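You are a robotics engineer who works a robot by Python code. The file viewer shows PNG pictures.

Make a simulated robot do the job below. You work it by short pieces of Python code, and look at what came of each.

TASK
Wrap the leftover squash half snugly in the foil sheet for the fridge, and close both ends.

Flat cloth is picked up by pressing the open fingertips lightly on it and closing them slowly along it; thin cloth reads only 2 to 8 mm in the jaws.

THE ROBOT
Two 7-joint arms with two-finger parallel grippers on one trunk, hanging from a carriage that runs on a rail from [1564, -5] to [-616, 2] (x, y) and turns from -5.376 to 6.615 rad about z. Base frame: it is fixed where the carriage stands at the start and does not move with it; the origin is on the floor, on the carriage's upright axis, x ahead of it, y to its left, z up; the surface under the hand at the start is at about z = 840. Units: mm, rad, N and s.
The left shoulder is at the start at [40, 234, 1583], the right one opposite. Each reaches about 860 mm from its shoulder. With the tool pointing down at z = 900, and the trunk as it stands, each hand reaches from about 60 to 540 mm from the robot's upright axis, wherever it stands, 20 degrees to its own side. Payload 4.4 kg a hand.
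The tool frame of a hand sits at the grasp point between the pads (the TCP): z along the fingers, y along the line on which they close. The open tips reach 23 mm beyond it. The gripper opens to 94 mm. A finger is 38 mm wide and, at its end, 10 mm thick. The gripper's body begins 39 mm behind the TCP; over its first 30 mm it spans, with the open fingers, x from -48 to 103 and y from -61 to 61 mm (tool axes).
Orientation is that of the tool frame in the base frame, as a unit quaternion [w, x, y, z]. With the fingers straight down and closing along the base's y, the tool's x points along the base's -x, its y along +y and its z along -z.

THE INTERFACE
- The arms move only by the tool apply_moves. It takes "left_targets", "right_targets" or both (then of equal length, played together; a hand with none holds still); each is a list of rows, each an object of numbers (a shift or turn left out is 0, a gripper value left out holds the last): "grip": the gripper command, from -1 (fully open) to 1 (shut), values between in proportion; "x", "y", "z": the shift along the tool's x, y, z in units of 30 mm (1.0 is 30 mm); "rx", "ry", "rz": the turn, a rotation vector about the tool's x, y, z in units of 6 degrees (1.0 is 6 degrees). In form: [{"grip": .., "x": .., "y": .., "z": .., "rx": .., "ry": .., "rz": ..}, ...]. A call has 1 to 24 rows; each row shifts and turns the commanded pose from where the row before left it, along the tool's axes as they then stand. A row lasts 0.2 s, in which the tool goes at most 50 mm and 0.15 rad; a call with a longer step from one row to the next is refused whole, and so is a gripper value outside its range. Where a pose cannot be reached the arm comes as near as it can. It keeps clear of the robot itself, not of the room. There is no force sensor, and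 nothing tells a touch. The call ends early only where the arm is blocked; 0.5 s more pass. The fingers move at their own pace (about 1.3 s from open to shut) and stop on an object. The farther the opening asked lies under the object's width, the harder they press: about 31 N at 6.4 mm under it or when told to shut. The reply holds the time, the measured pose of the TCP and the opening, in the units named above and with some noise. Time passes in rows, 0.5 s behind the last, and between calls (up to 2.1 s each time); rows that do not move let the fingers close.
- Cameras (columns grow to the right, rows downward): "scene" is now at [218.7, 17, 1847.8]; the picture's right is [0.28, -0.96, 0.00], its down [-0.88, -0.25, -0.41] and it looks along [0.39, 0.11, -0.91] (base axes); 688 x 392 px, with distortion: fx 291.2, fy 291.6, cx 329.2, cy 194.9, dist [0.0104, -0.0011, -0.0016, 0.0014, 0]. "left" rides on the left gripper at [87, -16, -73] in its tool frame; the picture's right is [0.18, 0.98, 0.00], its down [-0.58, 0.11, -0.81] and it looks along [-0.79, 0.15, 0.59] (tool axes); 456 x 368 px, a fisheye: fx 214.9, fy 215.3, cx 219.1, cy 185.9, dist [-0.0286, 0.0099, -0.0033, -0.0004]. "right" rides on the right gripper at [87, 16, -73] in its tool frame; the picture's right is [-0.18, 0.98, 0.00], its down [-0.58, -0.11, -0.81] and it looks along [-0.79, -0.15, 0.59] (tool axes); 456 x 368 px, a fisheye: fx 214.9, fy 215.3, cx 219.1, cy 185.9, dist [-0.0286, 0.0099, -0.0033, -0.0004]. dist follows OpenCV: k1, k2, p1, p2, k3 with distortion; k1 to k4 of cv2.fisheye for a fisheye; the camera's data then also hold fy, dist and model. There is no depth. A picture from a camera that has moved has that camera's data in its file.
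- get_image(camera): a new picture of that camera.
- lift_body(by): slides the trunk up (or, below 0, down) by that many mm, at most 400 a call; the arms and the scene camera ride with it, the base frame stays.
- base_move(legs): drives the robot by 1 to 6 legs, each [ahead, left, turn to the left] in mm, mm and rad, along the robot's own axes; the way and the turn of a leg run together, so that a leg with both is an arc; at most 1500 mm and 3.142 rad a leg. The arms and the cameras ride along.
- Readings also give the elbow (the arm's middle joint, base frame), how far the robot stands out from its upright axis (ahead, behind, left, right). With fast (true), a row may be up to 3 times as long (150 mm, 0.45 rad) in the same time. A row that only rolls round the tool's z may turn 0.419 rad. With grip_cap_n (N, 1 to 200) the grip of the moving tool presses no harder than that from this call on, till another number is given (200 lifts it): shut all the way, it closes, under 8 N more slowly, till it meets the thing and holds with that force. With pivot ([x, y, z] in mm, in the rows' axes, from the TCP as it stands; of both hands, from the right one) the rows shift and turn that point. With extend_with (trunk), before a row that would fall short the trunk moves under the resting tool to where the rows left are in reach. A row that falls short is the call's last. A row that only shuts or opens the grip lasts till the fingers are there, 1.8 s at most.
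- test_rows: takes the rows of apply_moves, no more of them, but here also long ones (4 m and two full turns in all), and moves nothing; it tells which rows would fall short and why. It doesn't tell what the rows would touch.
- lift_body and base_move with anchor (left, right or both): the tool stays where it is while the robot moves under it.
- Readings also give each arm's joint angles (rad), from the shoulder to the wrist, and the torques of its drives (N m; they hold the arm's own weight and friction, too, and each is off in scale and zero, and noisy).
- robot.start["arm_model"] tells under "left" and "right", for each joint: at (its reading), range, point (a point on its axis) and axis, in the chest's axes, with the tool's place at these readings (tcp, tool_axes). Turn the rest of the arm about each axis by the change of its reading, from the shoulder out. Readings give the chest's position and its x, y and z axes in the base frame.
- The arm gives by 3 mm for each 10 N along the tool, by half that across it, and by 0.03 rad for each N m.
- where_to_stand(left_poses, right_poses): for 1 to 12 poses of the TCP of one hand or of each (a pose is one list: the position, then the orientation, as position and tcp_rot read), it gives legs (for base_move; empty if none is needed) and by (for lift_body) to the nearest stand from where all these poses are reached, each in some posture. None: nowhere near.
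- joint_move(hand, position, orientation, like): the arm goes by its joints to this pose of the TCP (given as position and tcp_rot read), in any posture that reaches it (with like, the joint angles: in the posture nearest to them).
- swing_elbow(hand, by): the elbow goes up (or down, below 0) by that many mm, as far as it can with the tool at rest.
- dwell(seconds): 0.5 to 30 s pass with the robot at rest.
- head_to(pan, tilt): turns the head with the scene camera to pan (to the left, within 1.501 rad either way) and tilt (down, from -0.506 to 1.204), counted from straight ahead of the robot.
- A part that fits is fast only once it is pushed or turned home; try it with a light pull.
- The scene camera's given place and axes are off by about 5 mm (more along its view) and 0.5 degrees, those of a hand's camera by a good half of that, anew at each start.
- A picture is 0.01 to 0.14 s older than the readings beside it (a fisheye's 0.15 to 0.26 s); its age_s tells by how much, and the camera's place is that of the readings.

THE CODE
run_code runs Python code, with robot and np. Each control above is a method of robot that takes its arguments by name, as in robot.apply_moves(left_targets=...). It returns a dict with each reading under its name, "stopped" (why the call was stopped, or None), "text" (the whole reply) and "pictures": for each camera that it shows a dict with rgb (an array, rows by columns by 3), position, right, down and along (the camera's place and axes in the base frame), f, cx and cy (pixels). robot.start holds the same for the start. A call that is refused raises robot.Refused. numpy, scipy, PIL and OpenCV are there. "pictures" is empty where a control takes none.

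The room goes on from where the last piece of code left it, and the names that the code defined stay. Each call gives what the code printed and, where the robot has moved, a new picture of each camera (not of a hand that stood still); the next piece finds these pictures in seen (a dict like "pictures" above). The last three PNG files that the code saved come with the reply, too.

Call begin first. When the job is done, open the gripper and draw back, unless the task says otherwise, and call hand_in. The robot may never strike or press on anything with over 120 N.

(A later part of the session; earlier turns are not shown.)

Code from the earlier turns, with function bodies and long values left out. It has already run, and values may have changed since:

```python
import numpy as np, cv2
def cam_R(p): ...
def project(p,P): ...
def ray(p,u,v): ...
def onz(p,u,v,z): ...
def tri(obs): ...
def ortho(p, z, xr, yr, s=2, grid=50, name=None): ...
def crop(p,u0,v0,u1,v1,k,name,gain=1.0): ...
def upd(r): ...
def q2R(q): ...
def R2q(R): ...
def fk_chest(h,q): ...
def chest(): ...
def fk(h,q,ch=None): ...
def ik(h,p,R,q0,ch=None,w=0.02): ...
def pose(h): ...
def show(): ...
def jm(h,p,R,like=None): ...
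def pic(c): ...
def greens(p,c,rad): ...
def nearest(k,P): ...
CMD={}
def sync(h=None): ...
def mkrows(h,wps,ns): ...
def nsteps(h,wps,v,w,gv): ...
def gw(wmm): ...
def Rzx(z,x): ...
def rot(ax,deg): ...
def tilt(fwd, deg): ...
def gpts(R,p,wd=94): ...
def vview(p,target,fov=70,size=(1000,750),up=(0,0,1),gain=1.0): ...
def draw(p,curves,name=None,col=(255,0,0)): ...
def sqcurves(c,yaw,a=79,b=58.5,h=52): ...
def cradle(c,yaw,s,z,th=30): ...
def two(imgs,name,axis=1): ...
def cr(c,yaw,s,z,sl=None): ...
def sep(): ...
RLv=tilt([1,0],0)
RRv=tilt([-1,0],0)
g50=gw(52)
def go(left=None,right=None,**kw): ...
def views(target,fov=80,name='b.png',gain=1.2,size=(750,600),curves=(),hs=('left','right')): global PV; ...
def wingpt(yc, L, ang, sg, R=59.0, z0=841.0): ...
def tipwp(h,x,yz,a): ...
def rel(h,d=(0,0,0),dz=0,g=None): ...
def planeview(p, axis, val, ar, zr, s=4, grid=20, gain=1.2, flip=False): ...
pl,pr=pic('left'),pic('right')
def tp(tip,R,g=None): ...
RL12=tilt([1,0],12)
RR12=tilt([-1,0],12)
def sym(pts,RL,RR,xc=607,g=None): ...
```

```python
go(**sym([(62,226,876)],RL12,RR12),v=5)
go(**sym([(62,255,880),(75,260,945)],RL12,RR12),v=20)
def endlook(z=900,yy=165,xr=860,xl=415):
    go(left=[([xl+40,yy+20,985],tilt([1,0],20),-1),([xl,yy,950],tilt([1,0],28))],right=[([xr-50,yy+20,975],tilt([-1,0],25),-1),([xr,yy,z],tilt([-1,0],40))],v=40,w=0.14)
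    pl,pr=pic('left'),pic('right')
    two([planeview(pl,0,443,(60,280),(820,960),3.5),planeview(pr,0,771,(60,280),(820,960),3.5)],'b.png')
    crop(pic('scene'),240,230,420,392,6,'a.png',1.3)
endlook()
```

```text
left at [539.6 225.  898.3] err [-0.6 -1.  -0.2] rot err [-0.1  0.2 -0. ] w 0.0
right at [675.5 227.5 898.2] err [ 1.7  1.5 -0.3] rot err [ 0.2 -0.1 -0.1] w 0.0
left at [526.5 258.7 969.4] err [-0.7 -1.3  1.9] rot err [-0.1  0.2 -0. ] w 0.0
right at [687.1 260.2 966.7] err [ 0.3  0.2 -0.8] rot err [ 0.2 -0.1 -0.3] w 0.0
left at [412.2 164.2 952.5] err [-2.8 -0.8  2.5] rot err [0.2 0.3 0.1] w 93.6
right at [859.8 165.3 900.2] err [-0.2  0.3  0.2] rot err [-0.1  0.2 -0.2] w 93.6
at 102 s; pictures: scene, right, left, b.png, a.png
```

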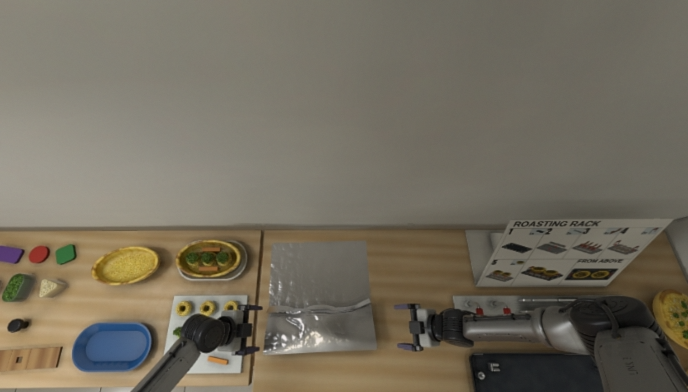

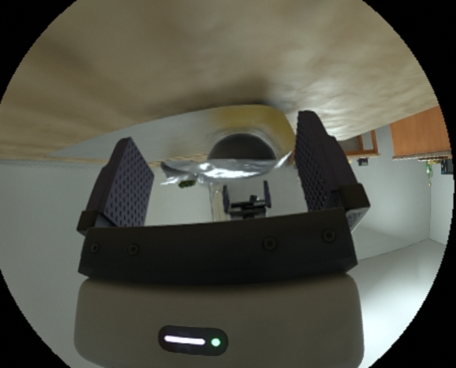

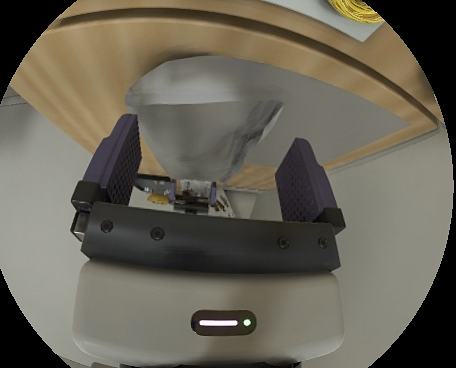

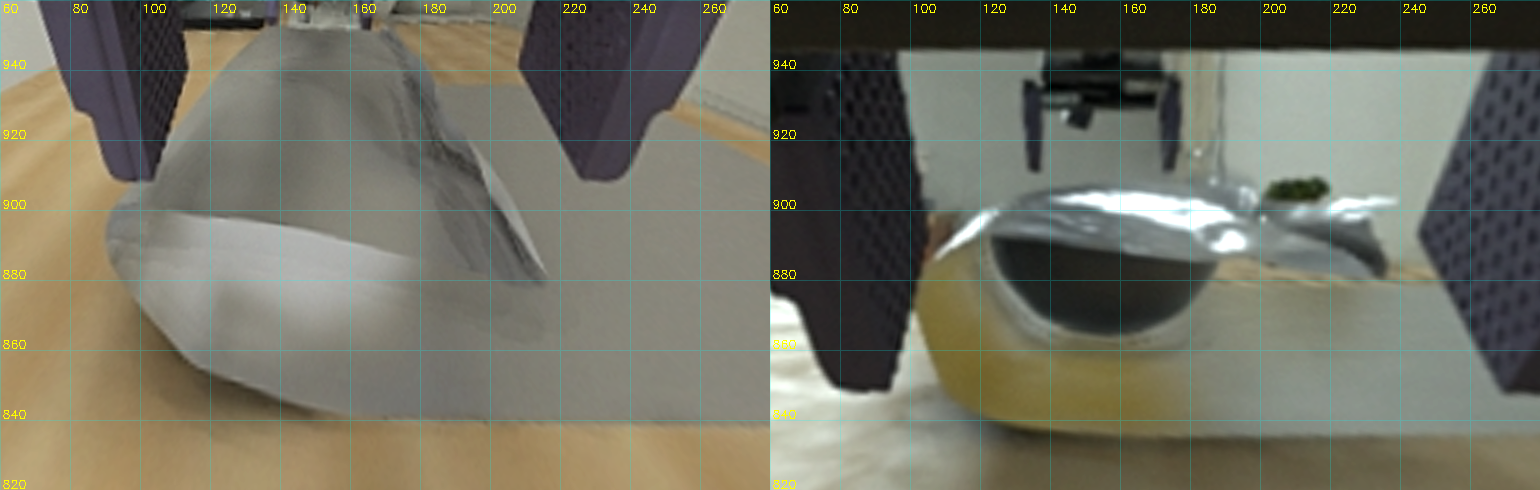

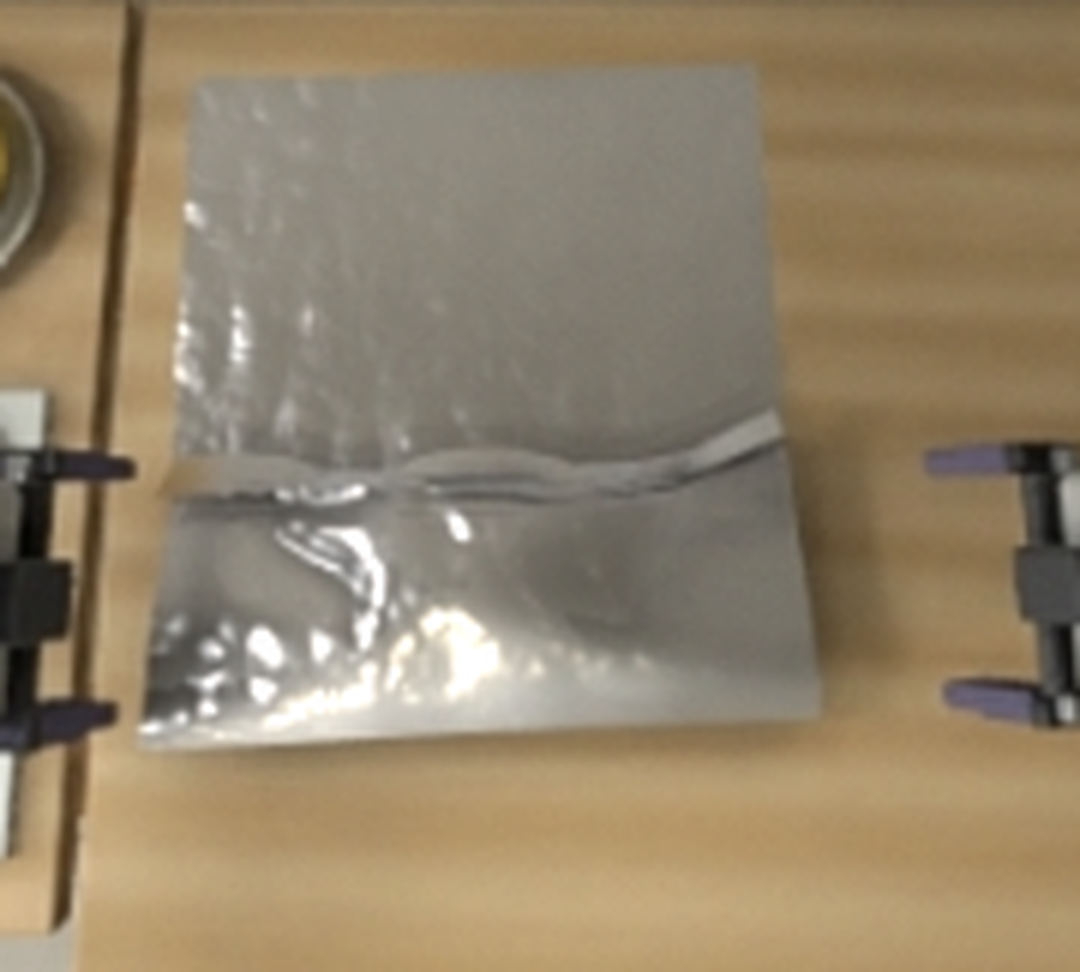

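```python
go(left=[([470,260,990],RLv,g50),[524,385,930],[524,388,895]],right=[([760,260,990],RRv,g50),[684,385,930],[684,388,895]],v=35,w=0.14)
show()
two([ortho(pic(h),841,(420,800),(300,540),2.5,grid=20) for h in('left','right')],'a.png')
```

```text
left at [522.7 386.2 896.8] err [-1.3 -1.8  1.8] rot err [-0.1  0.1  0.1] w 52.8
right at [685.7 389.8 897. ] err [1.7 1.8 2. ] rot err [-0.2  0.1 -0.1] w 52.4
left [522.7 386.2 896.8] z [-0. -0. -1.] y [-0.  1. -0.] x [-1. -0.  0.] w 52.8 
   q [0.183, 0.098, -0.607, 1.045, 0.201, -1.152, -1.044] elb [387.8, 135.0, 1219.5]
right [685.7 389.8 897. ] z [-0. -0. -1.] y [-0. -1.  0.] x [ 1. -0. -0.] w 52.4 
   q [0.614, 0.117, -1.625, 0.888, 0.806, -0.916, -0.517] elb [891.7, 249.6, 1276.4]
t 104.5 base [637.9, -3.7, 1.551] out [446.0, 94.0, 332.0, 320.0] chest [635.8, -2.4, 1582.1]
at 104 s; pictures: scene, right, left, a.png
```

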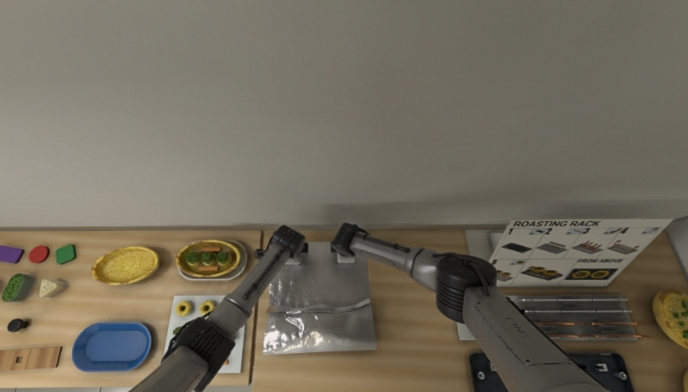

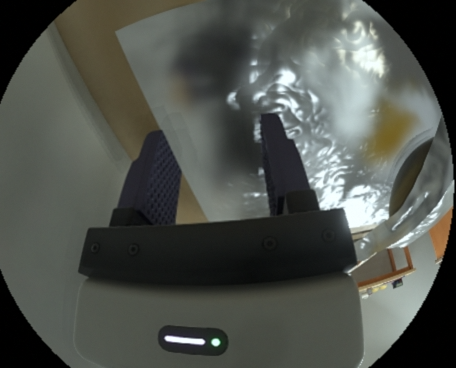

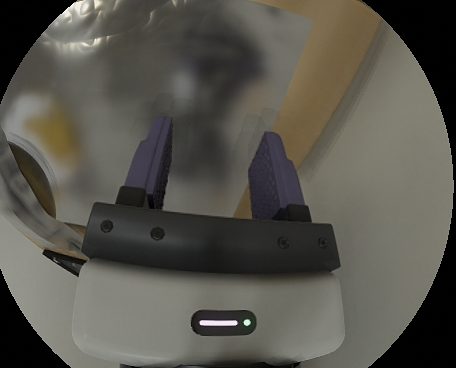

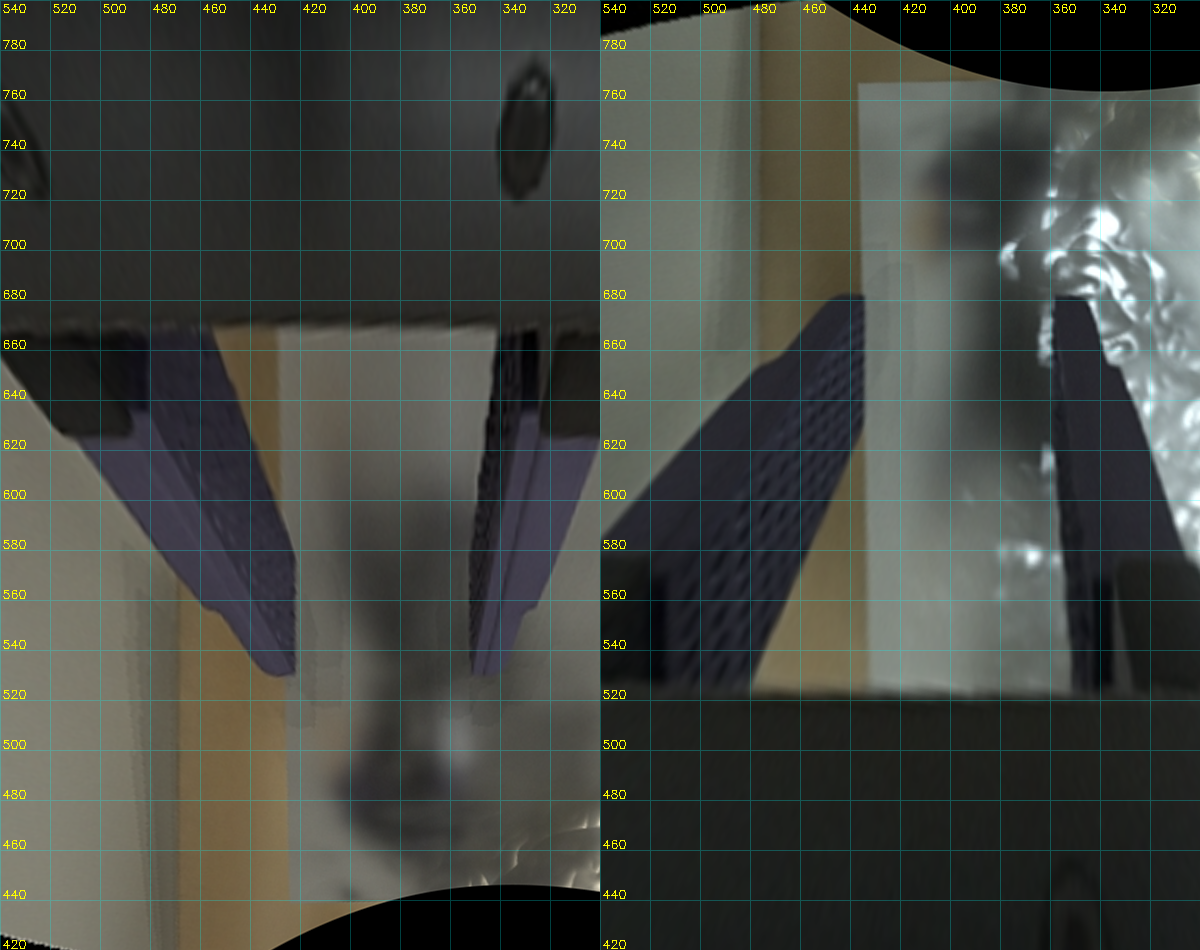

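```python
go(left=[[524,393,875],[524,393,868]],right=[[684,395,875],[684,395,868]],v=8)
go(left=[[524,393,861.5],[524,393,861.5]],right=[[684,395,861.5],[684,395,861.5]],v=3)
views({'left':[540,390,845],'right':[674,390,845]},70,name='a.png')
go(left=[([524,381,862.3],None,gw(28))],right=[([684,383,862.3],None,gw(28))],v=1.5)
views({'left':[540,380,845],'right':[674,380,845]},70)
```

```text
left at [521.9 390.3 868.8] err [-2.1 -2.7  0.8] rot err [-0.1  0.1  0.1] w 52.8
right at [685.2 395.5 867. ] err [ 1.2  0.5 -1. ] rot err [-0.1  0.1 -0.1] w 52.4
left at [522.4 391.7 864.2] err [-1.6 -1.3  2.7] rot err [-0.1  0.1  0.1] w 52.8
right at [684.1 397.5 863.1] err [0.1 2.5 1.6] rot err [-0.1 -0.1 -0.1] w 52.4
left at [522.  382.1 863.9] err [-2.   1.1  1.6] rot err [ 0.1 -0.1 -0. ] w 25.7
right at [685.9 385.  864.7] err [1.9 2.  2.4] rot err [ 0.1  0.2 -0.2] w 28.2
at 109 s; pictures: scene, right, left, a.png, b.png
```

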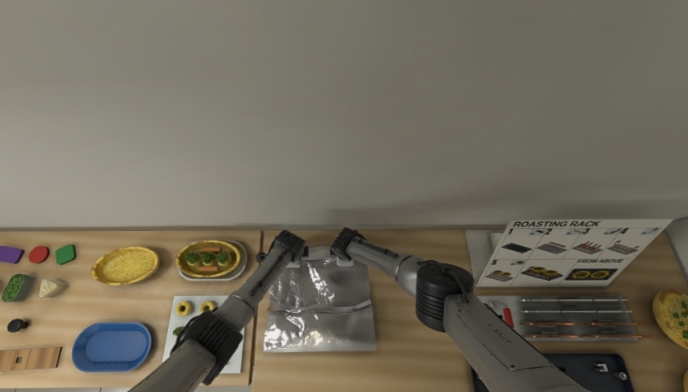

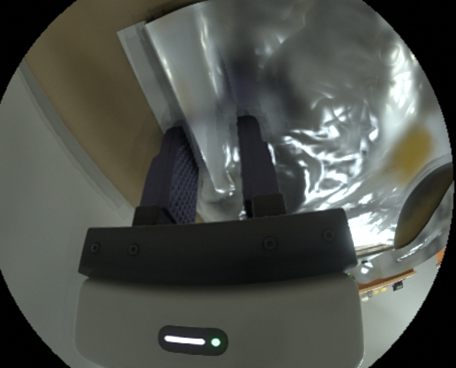

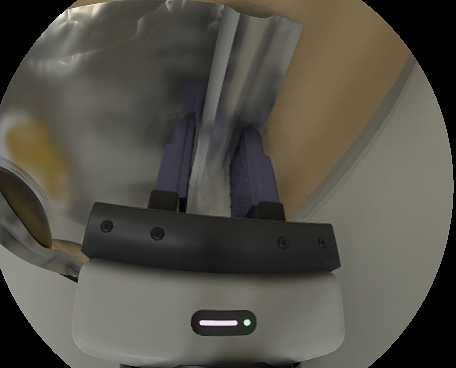

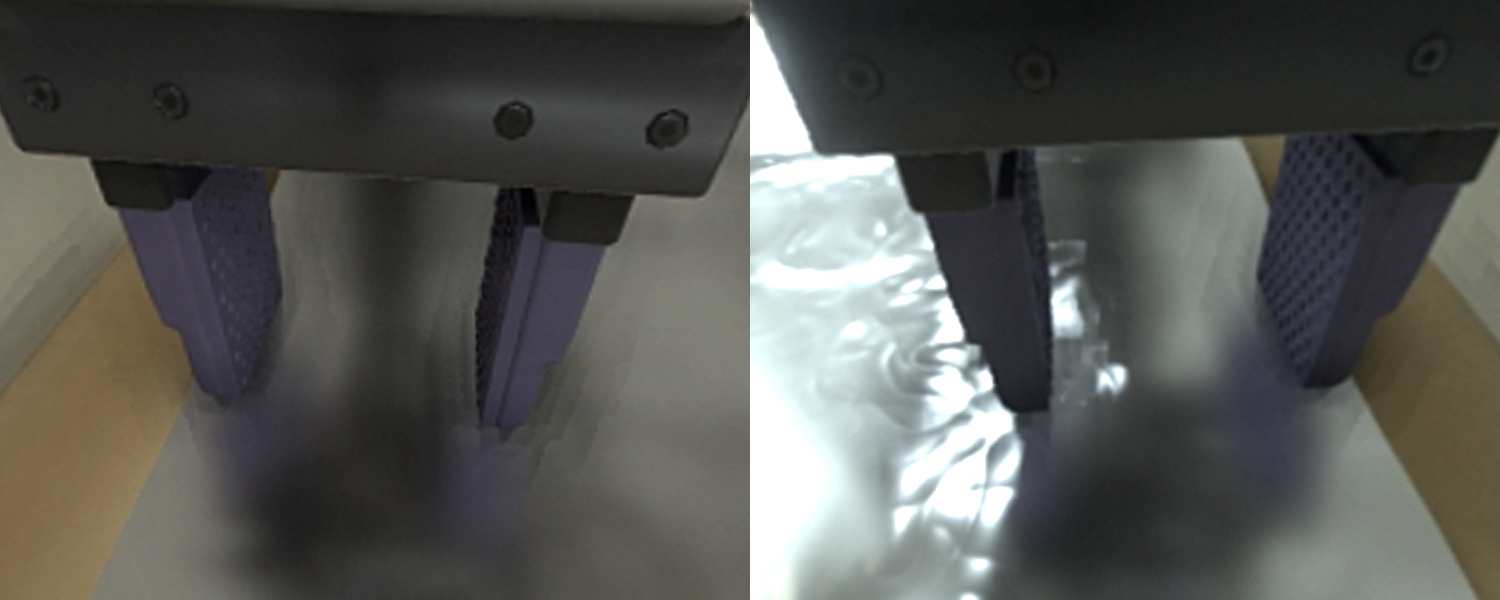

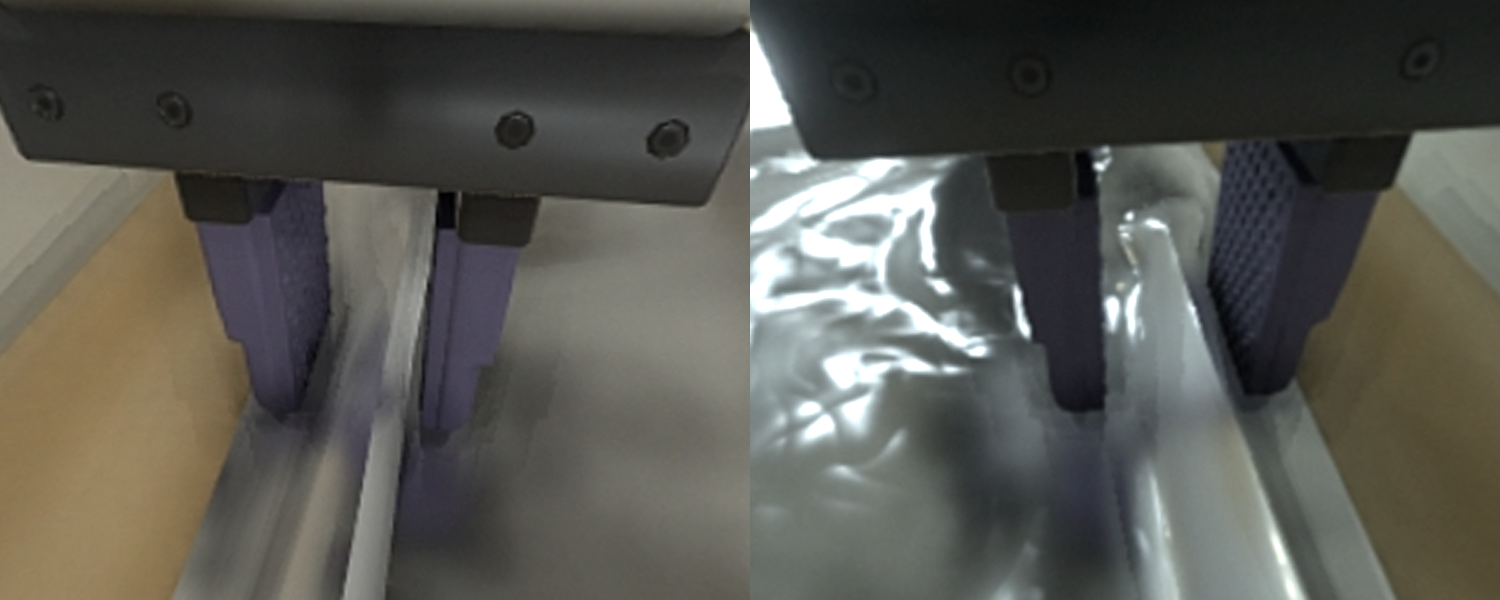

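```python
go(left=[([524,370,862.8],None,gw(4)),([524,370,863.5],None,1)],right=[([684,372,862.8],None,gw(4)),([684,372,863.5],None,1)],v=1.8)
go(left=[[524,368,887]],right=[[684,369,887]],v=7)
views({'left':[540,370,860],'right':[674,370,860]},90)
ortho(pic('scene'),880,(400,820),(60,460),2.5,grid=20,name='a.png')
```

```text
left at [524.  369.9 864.1] err [ 0.  -0.1  0.6] rot err [-0.1  0.1 -0. ] w 1.4
right at [684.8 373.8 863.8] err [0.8 1.8 0.3] rot err [ 0.1 -0.1 -0.2] w 1.5
left at [522.2 366.9 887.7] err [-1.8 -1.1  0.7] rot err [-0.1  0.1 -0. ] w 1.4
right at [684.5 370.6 886.6] err [ 0.5  1.6 -0.4] rot err [ 0.1 -0.  -0.2] w 1.5
at 114 s; pictures: scene, right, left, b.png, a.png
```

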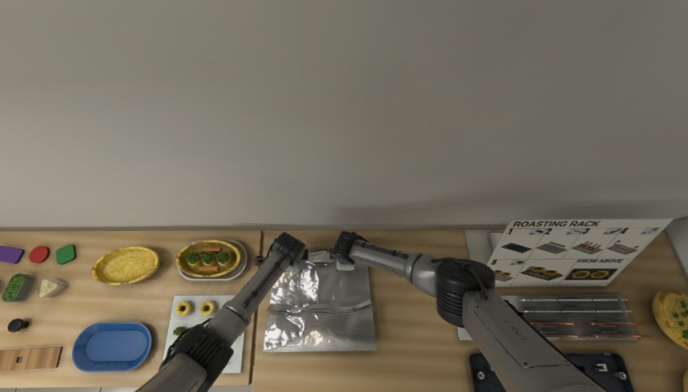

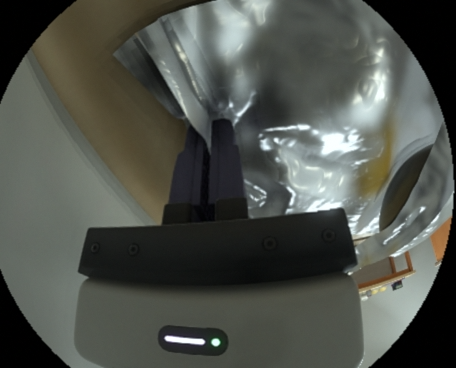

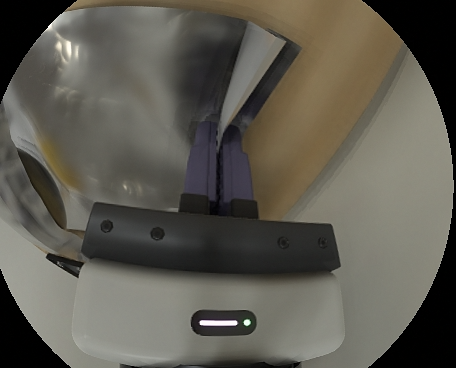

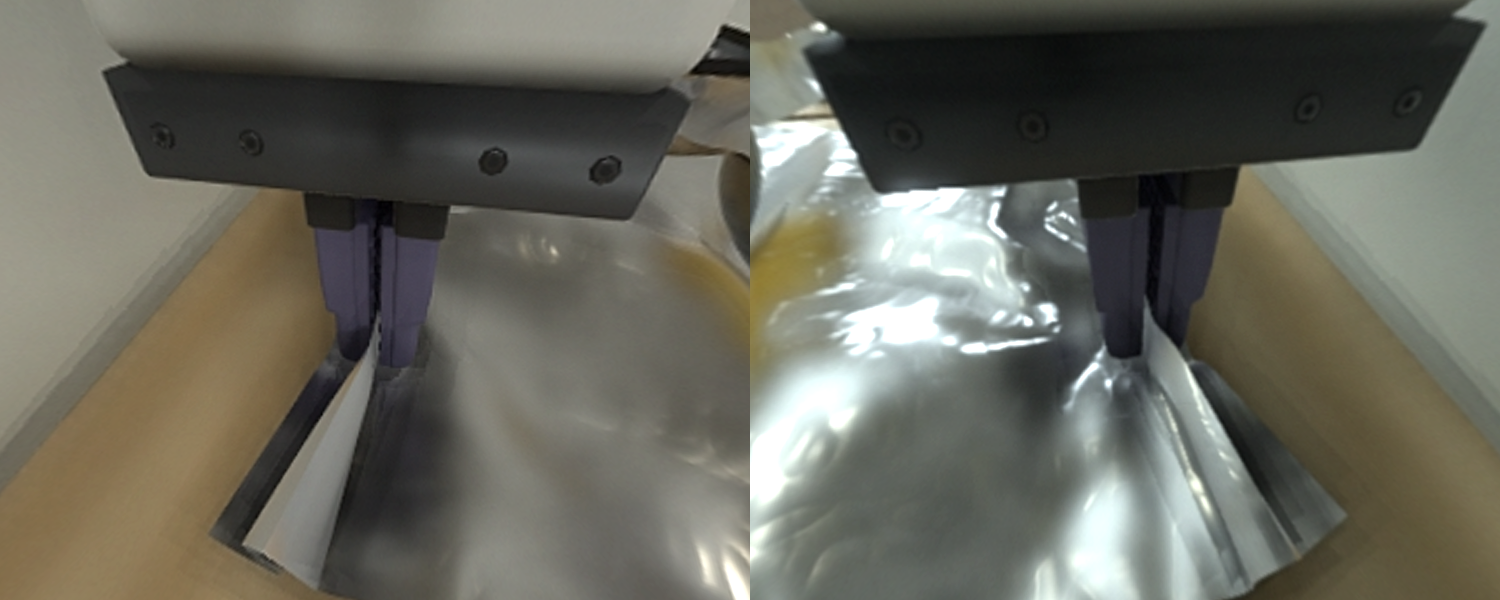

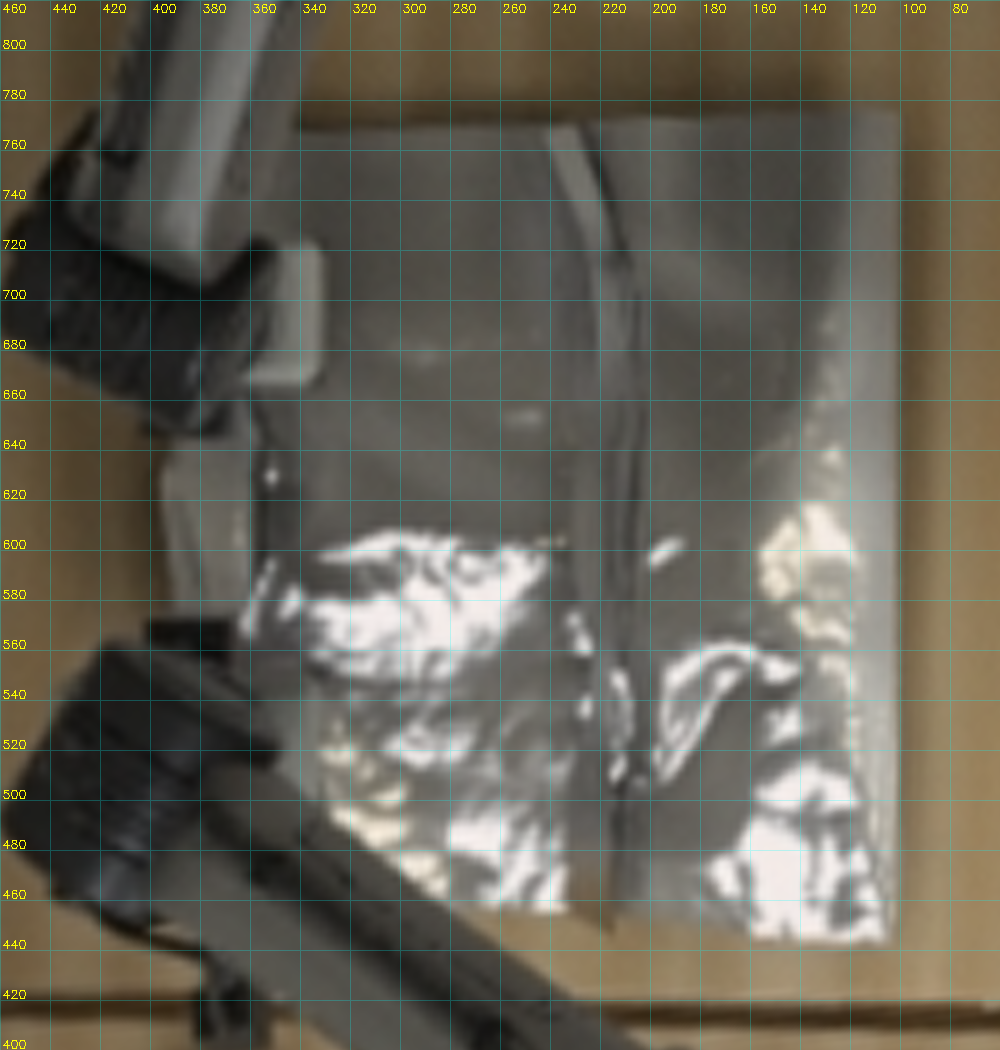

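```python
wl=[];wr=[]
for i,ang in enumerate((15,30,45,60,75,90)):
    yz=wingpt(164,205,ang,1,R=60); print(ang,yz.round())
    wl.append(tipwp('left',525+i*0.5,yz,0)); wr.append(tipwp('right',684+i*0.5,yz,0))
go(left=wl,right=wr,v=12); show()
views({'left':[600,200,900],'right':[614,200,900]},100)
crop(pic('scene'),240,230,420,392,6,'a.png',1.3)
```

```text
15 [362. 892.]
30 [344. 936.]
45 [318. 970.]
60 [287. 994.]
75 [ 255. 1008.]
90 [ 224. 1012.]
left at [ 526.5  221.5 1036.9] err [-1.  -2.5  2.1] rot err [-0.1  0.2  0. ] w 1.4
right at [ 689.8  223.4 1034.2] err [ 3.3 -0.6 -0.6] rot err [ 0.1 -0.1 -0.3] w 1.5
left [ 526.5  221.5 1036.9] z [-0. -0. -1.] y [-0.  1. -0.] x [-1.  0.  0.] w 1.4 
   q [-0.258, 0.286, -0.648, 1.963, 0.059, -1.588, -0.853] elb [314.1, -26.6, 1225.8]
right [ 689.8  223.4 1034.2] z [ 0.  0. -1.] y [-0.01 -1.   -0.  ] x [ 1.   -0.01  0.  ] w 1.5 
   q [0.576, 0.431, -1.728, 1.868, 0.513, -1.381, 0.042] elb [1004.0, 219.5, 1285.5]
t 118.2 base [637.9, -3.7, 1.551] out [299.0, 102.0, 396.0, 428.0] chest [636.9, -2.2, 1583.5]
at 118 s; pictures: scene, right, left, b.png, a.png
```

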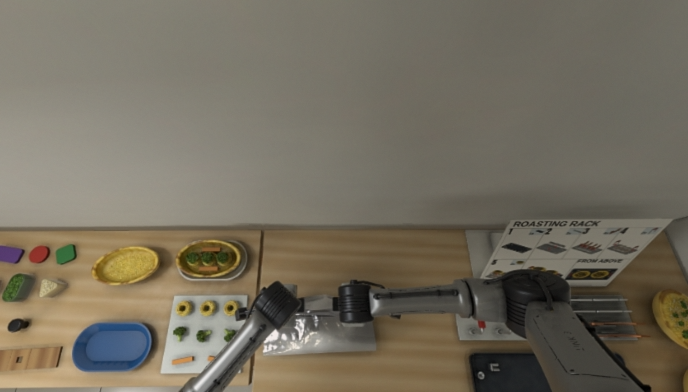

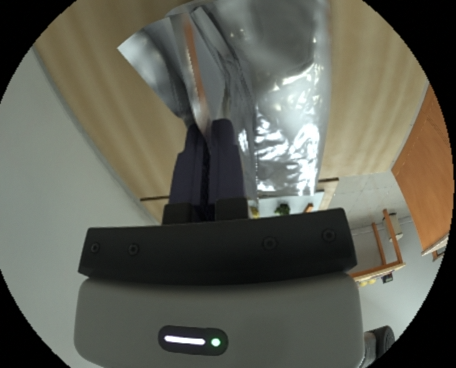

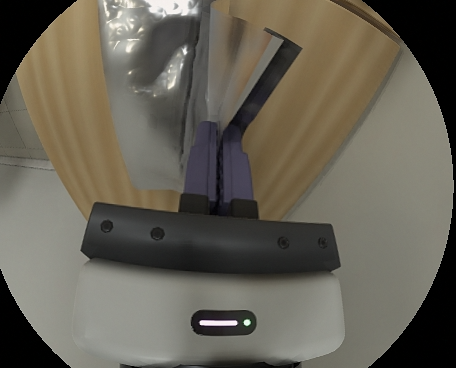

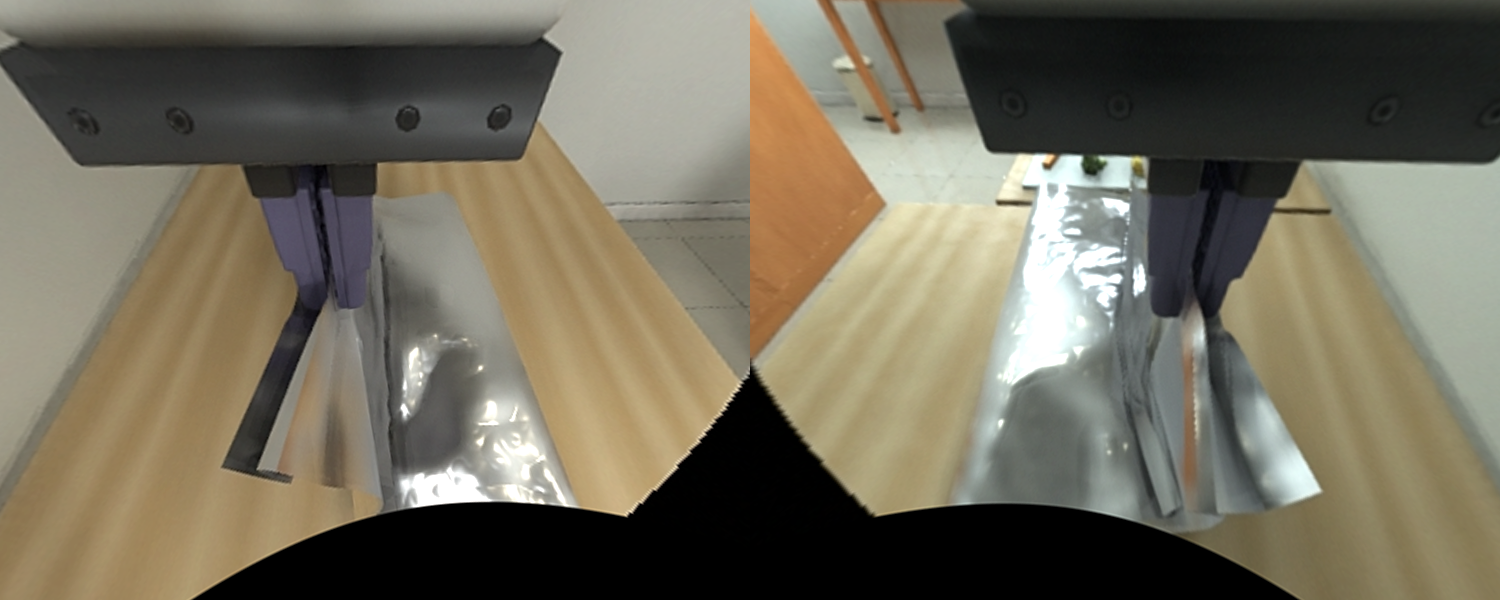

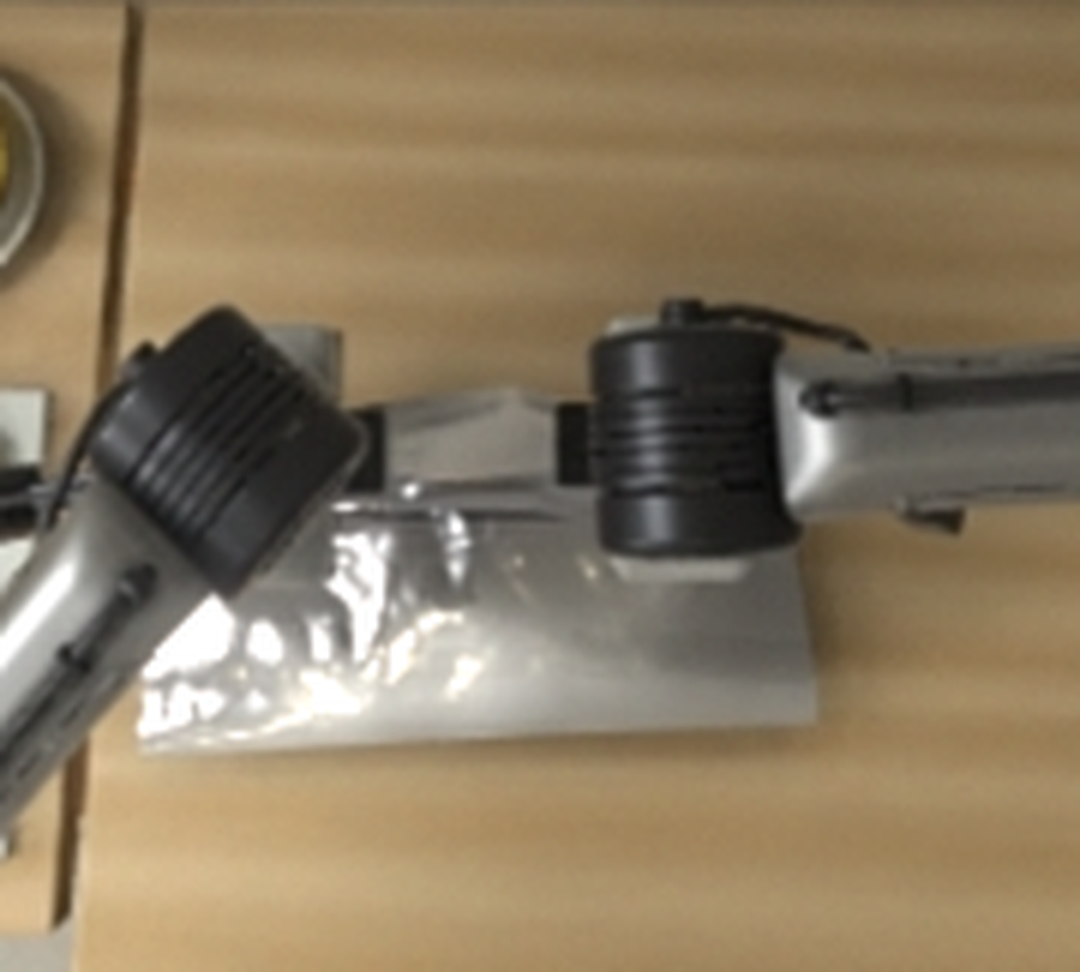

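```python
wl=[];wr=[]
for ang,a in ((105,5),(120,12),(135,24),(150,36),(162,46),(171,54)):
    yz=wingpt(163,206,ang,1,R=60); print(ang,yz.round())
    wl.append(tipwp('left',527.5,yz,a)); wr.append(tipwp('right',685.5,yz,a))
r=go(left=wl,right=wr,test=True)
if 'every row' in r['text']:
    go(left=wl,right=wr,v=10); show()
    views({'left':[600,170,880],'right':[614,170,880]},100)
    crop(pic('scene'),240,230,420,392,6,'a.png',1.3)
```

```text
105 [ 194. 1009.]
120 [167. 998.]
135 [144. 980.]
150 [126. 957.]
162 [117. 936.]
171 [113. 918.]
every row is in reach
left at [526.8  91.8 934.8] err [-0.7 -2.2  2.8] rot err [0.  0.2 0.2] w 1.4
right at [688.4  95.  932.8] err [2.9 1.  0.8] rot err [0.  0.1 0.1] w 1.5
left [526.8  91.8 934.8] z [-0.    0.81 -0.59] y [0.   0.59 0.81] x [-1. -0.  0.] w 1.4 
   q [-0.588, 0.258, -0.803, 1.412, -1.658, -0.813, 0.445] elb [326.0, -142.3, 1264.4]
right [688.4  95.  932.8] z [-0.    0.81 -0.59] y [-0.   -0.59 -0.81] x [ 1.  0. -0.] w 1.5 
   q [0.178, 0.22, -2.094, 1.335, -0.754, -1.599, 0.677] elb [927.3, 83.0, 1216.2]
t 123.2 base [637.9, -3.7, 1.551] out [266.0, 228.0, 390.0, 371.0] chest [636.9, -2.3, 1583.8]
at 123 s; pictures: scene, right, left, b.png, a.png
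```

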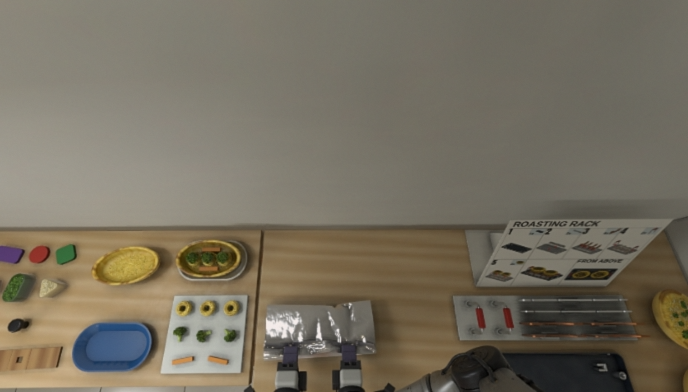

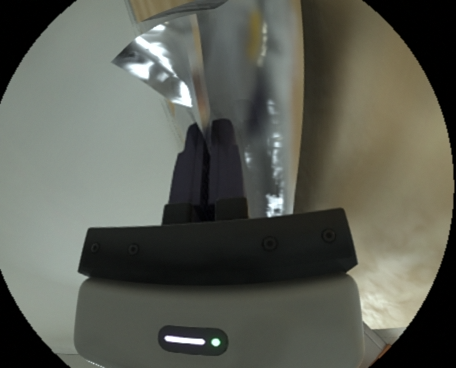

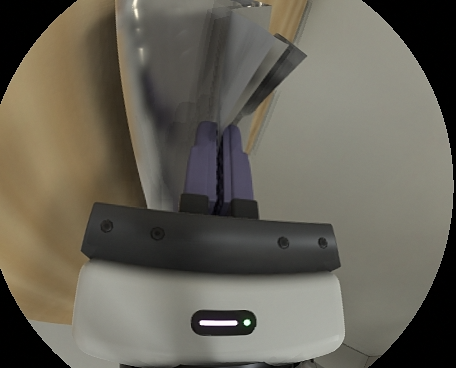

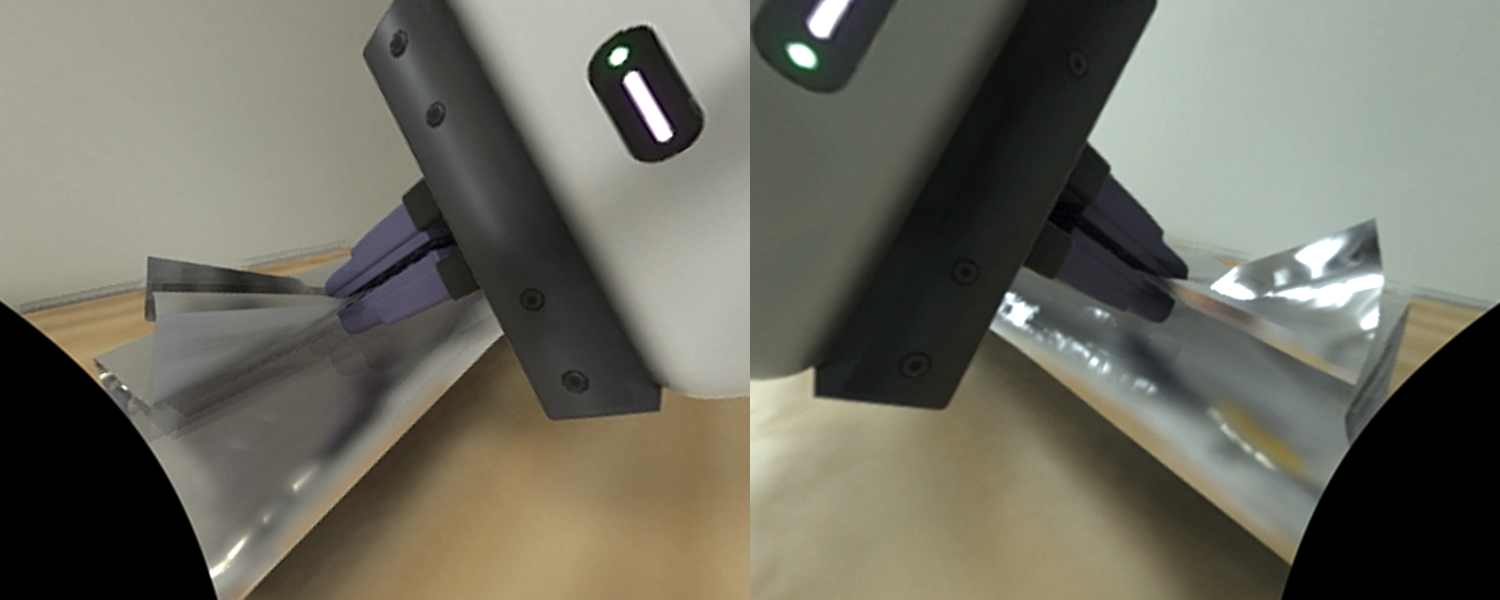

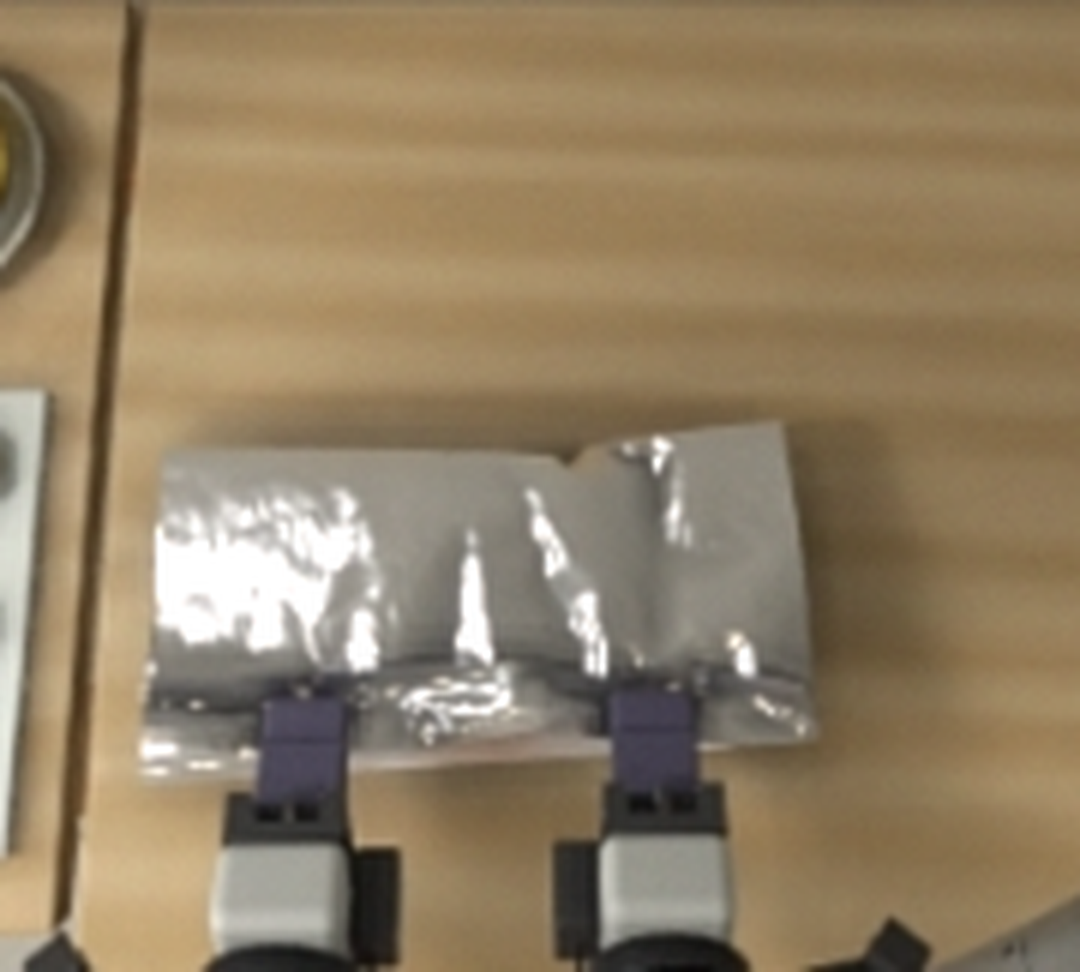

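```python
pts=[((113,904),58)]
go(left=[tipwp('left',527.5,yz,a) for yz,a in pts],right=[tipwp('right',685.5,yz,a) for yz,a in pts],v=5)
crop(pic('scene'),240,230,420,392,6,'c.png',1.3)
go(left=[rel('left',g=gw(16))],right=[rel('right',g=gw(16))])
go(left=[rel('left',d=(0,0,4),dz=-32),(np.array([500,70,995.]),RLv)],right=[rel('right',d=(0,0,4),dz=-32),(np.array([714,70,995.]),RRv)],v=15,w=0.13)
endlook()
```

```text
left at [526.8  91.1 917.2] err [-0.7 -2.4  1. ] rot err [ 0.2  0.  -0.3] w 1.4
right at [686.2  92.7 916.6] err [ 0.7 -0.8  0.4] rot err [-0.1 -0.  -0. ] w 1.5
left at [526.9  91.1 917.3] err [-0.6 -2.4  1.1] rot err [ 0.2  0.  -0.3] w 15.8
right at [686.2  92.7 916.6] err [ 0.7 -0.8  0.4] rot err [-0.1 -0.  -0. ] w 15.7
left at [498.3  67.9 996.5] err [-1.7 -2.1  1.5] rot err [-0.1  0.2 -0.1] w 15.8
right at [715.4  70.2 996.3] err [1.4 0.2 1.3] rot err [0.1 0.1 0. ] w 15.7
left at [414.9 165.5 952.2] err [-0.1  0.5  2.2] rot err [-0.1  0.3 -0. ] w 93.9
right at [859.7 166.2 901.2] err [-0.3  1.2  1.2] rot err [ 0.1 -0.1 -0. ] w 93.3
at 131 s; pictures: scene, right, left, c.png, b.png, a.png
```

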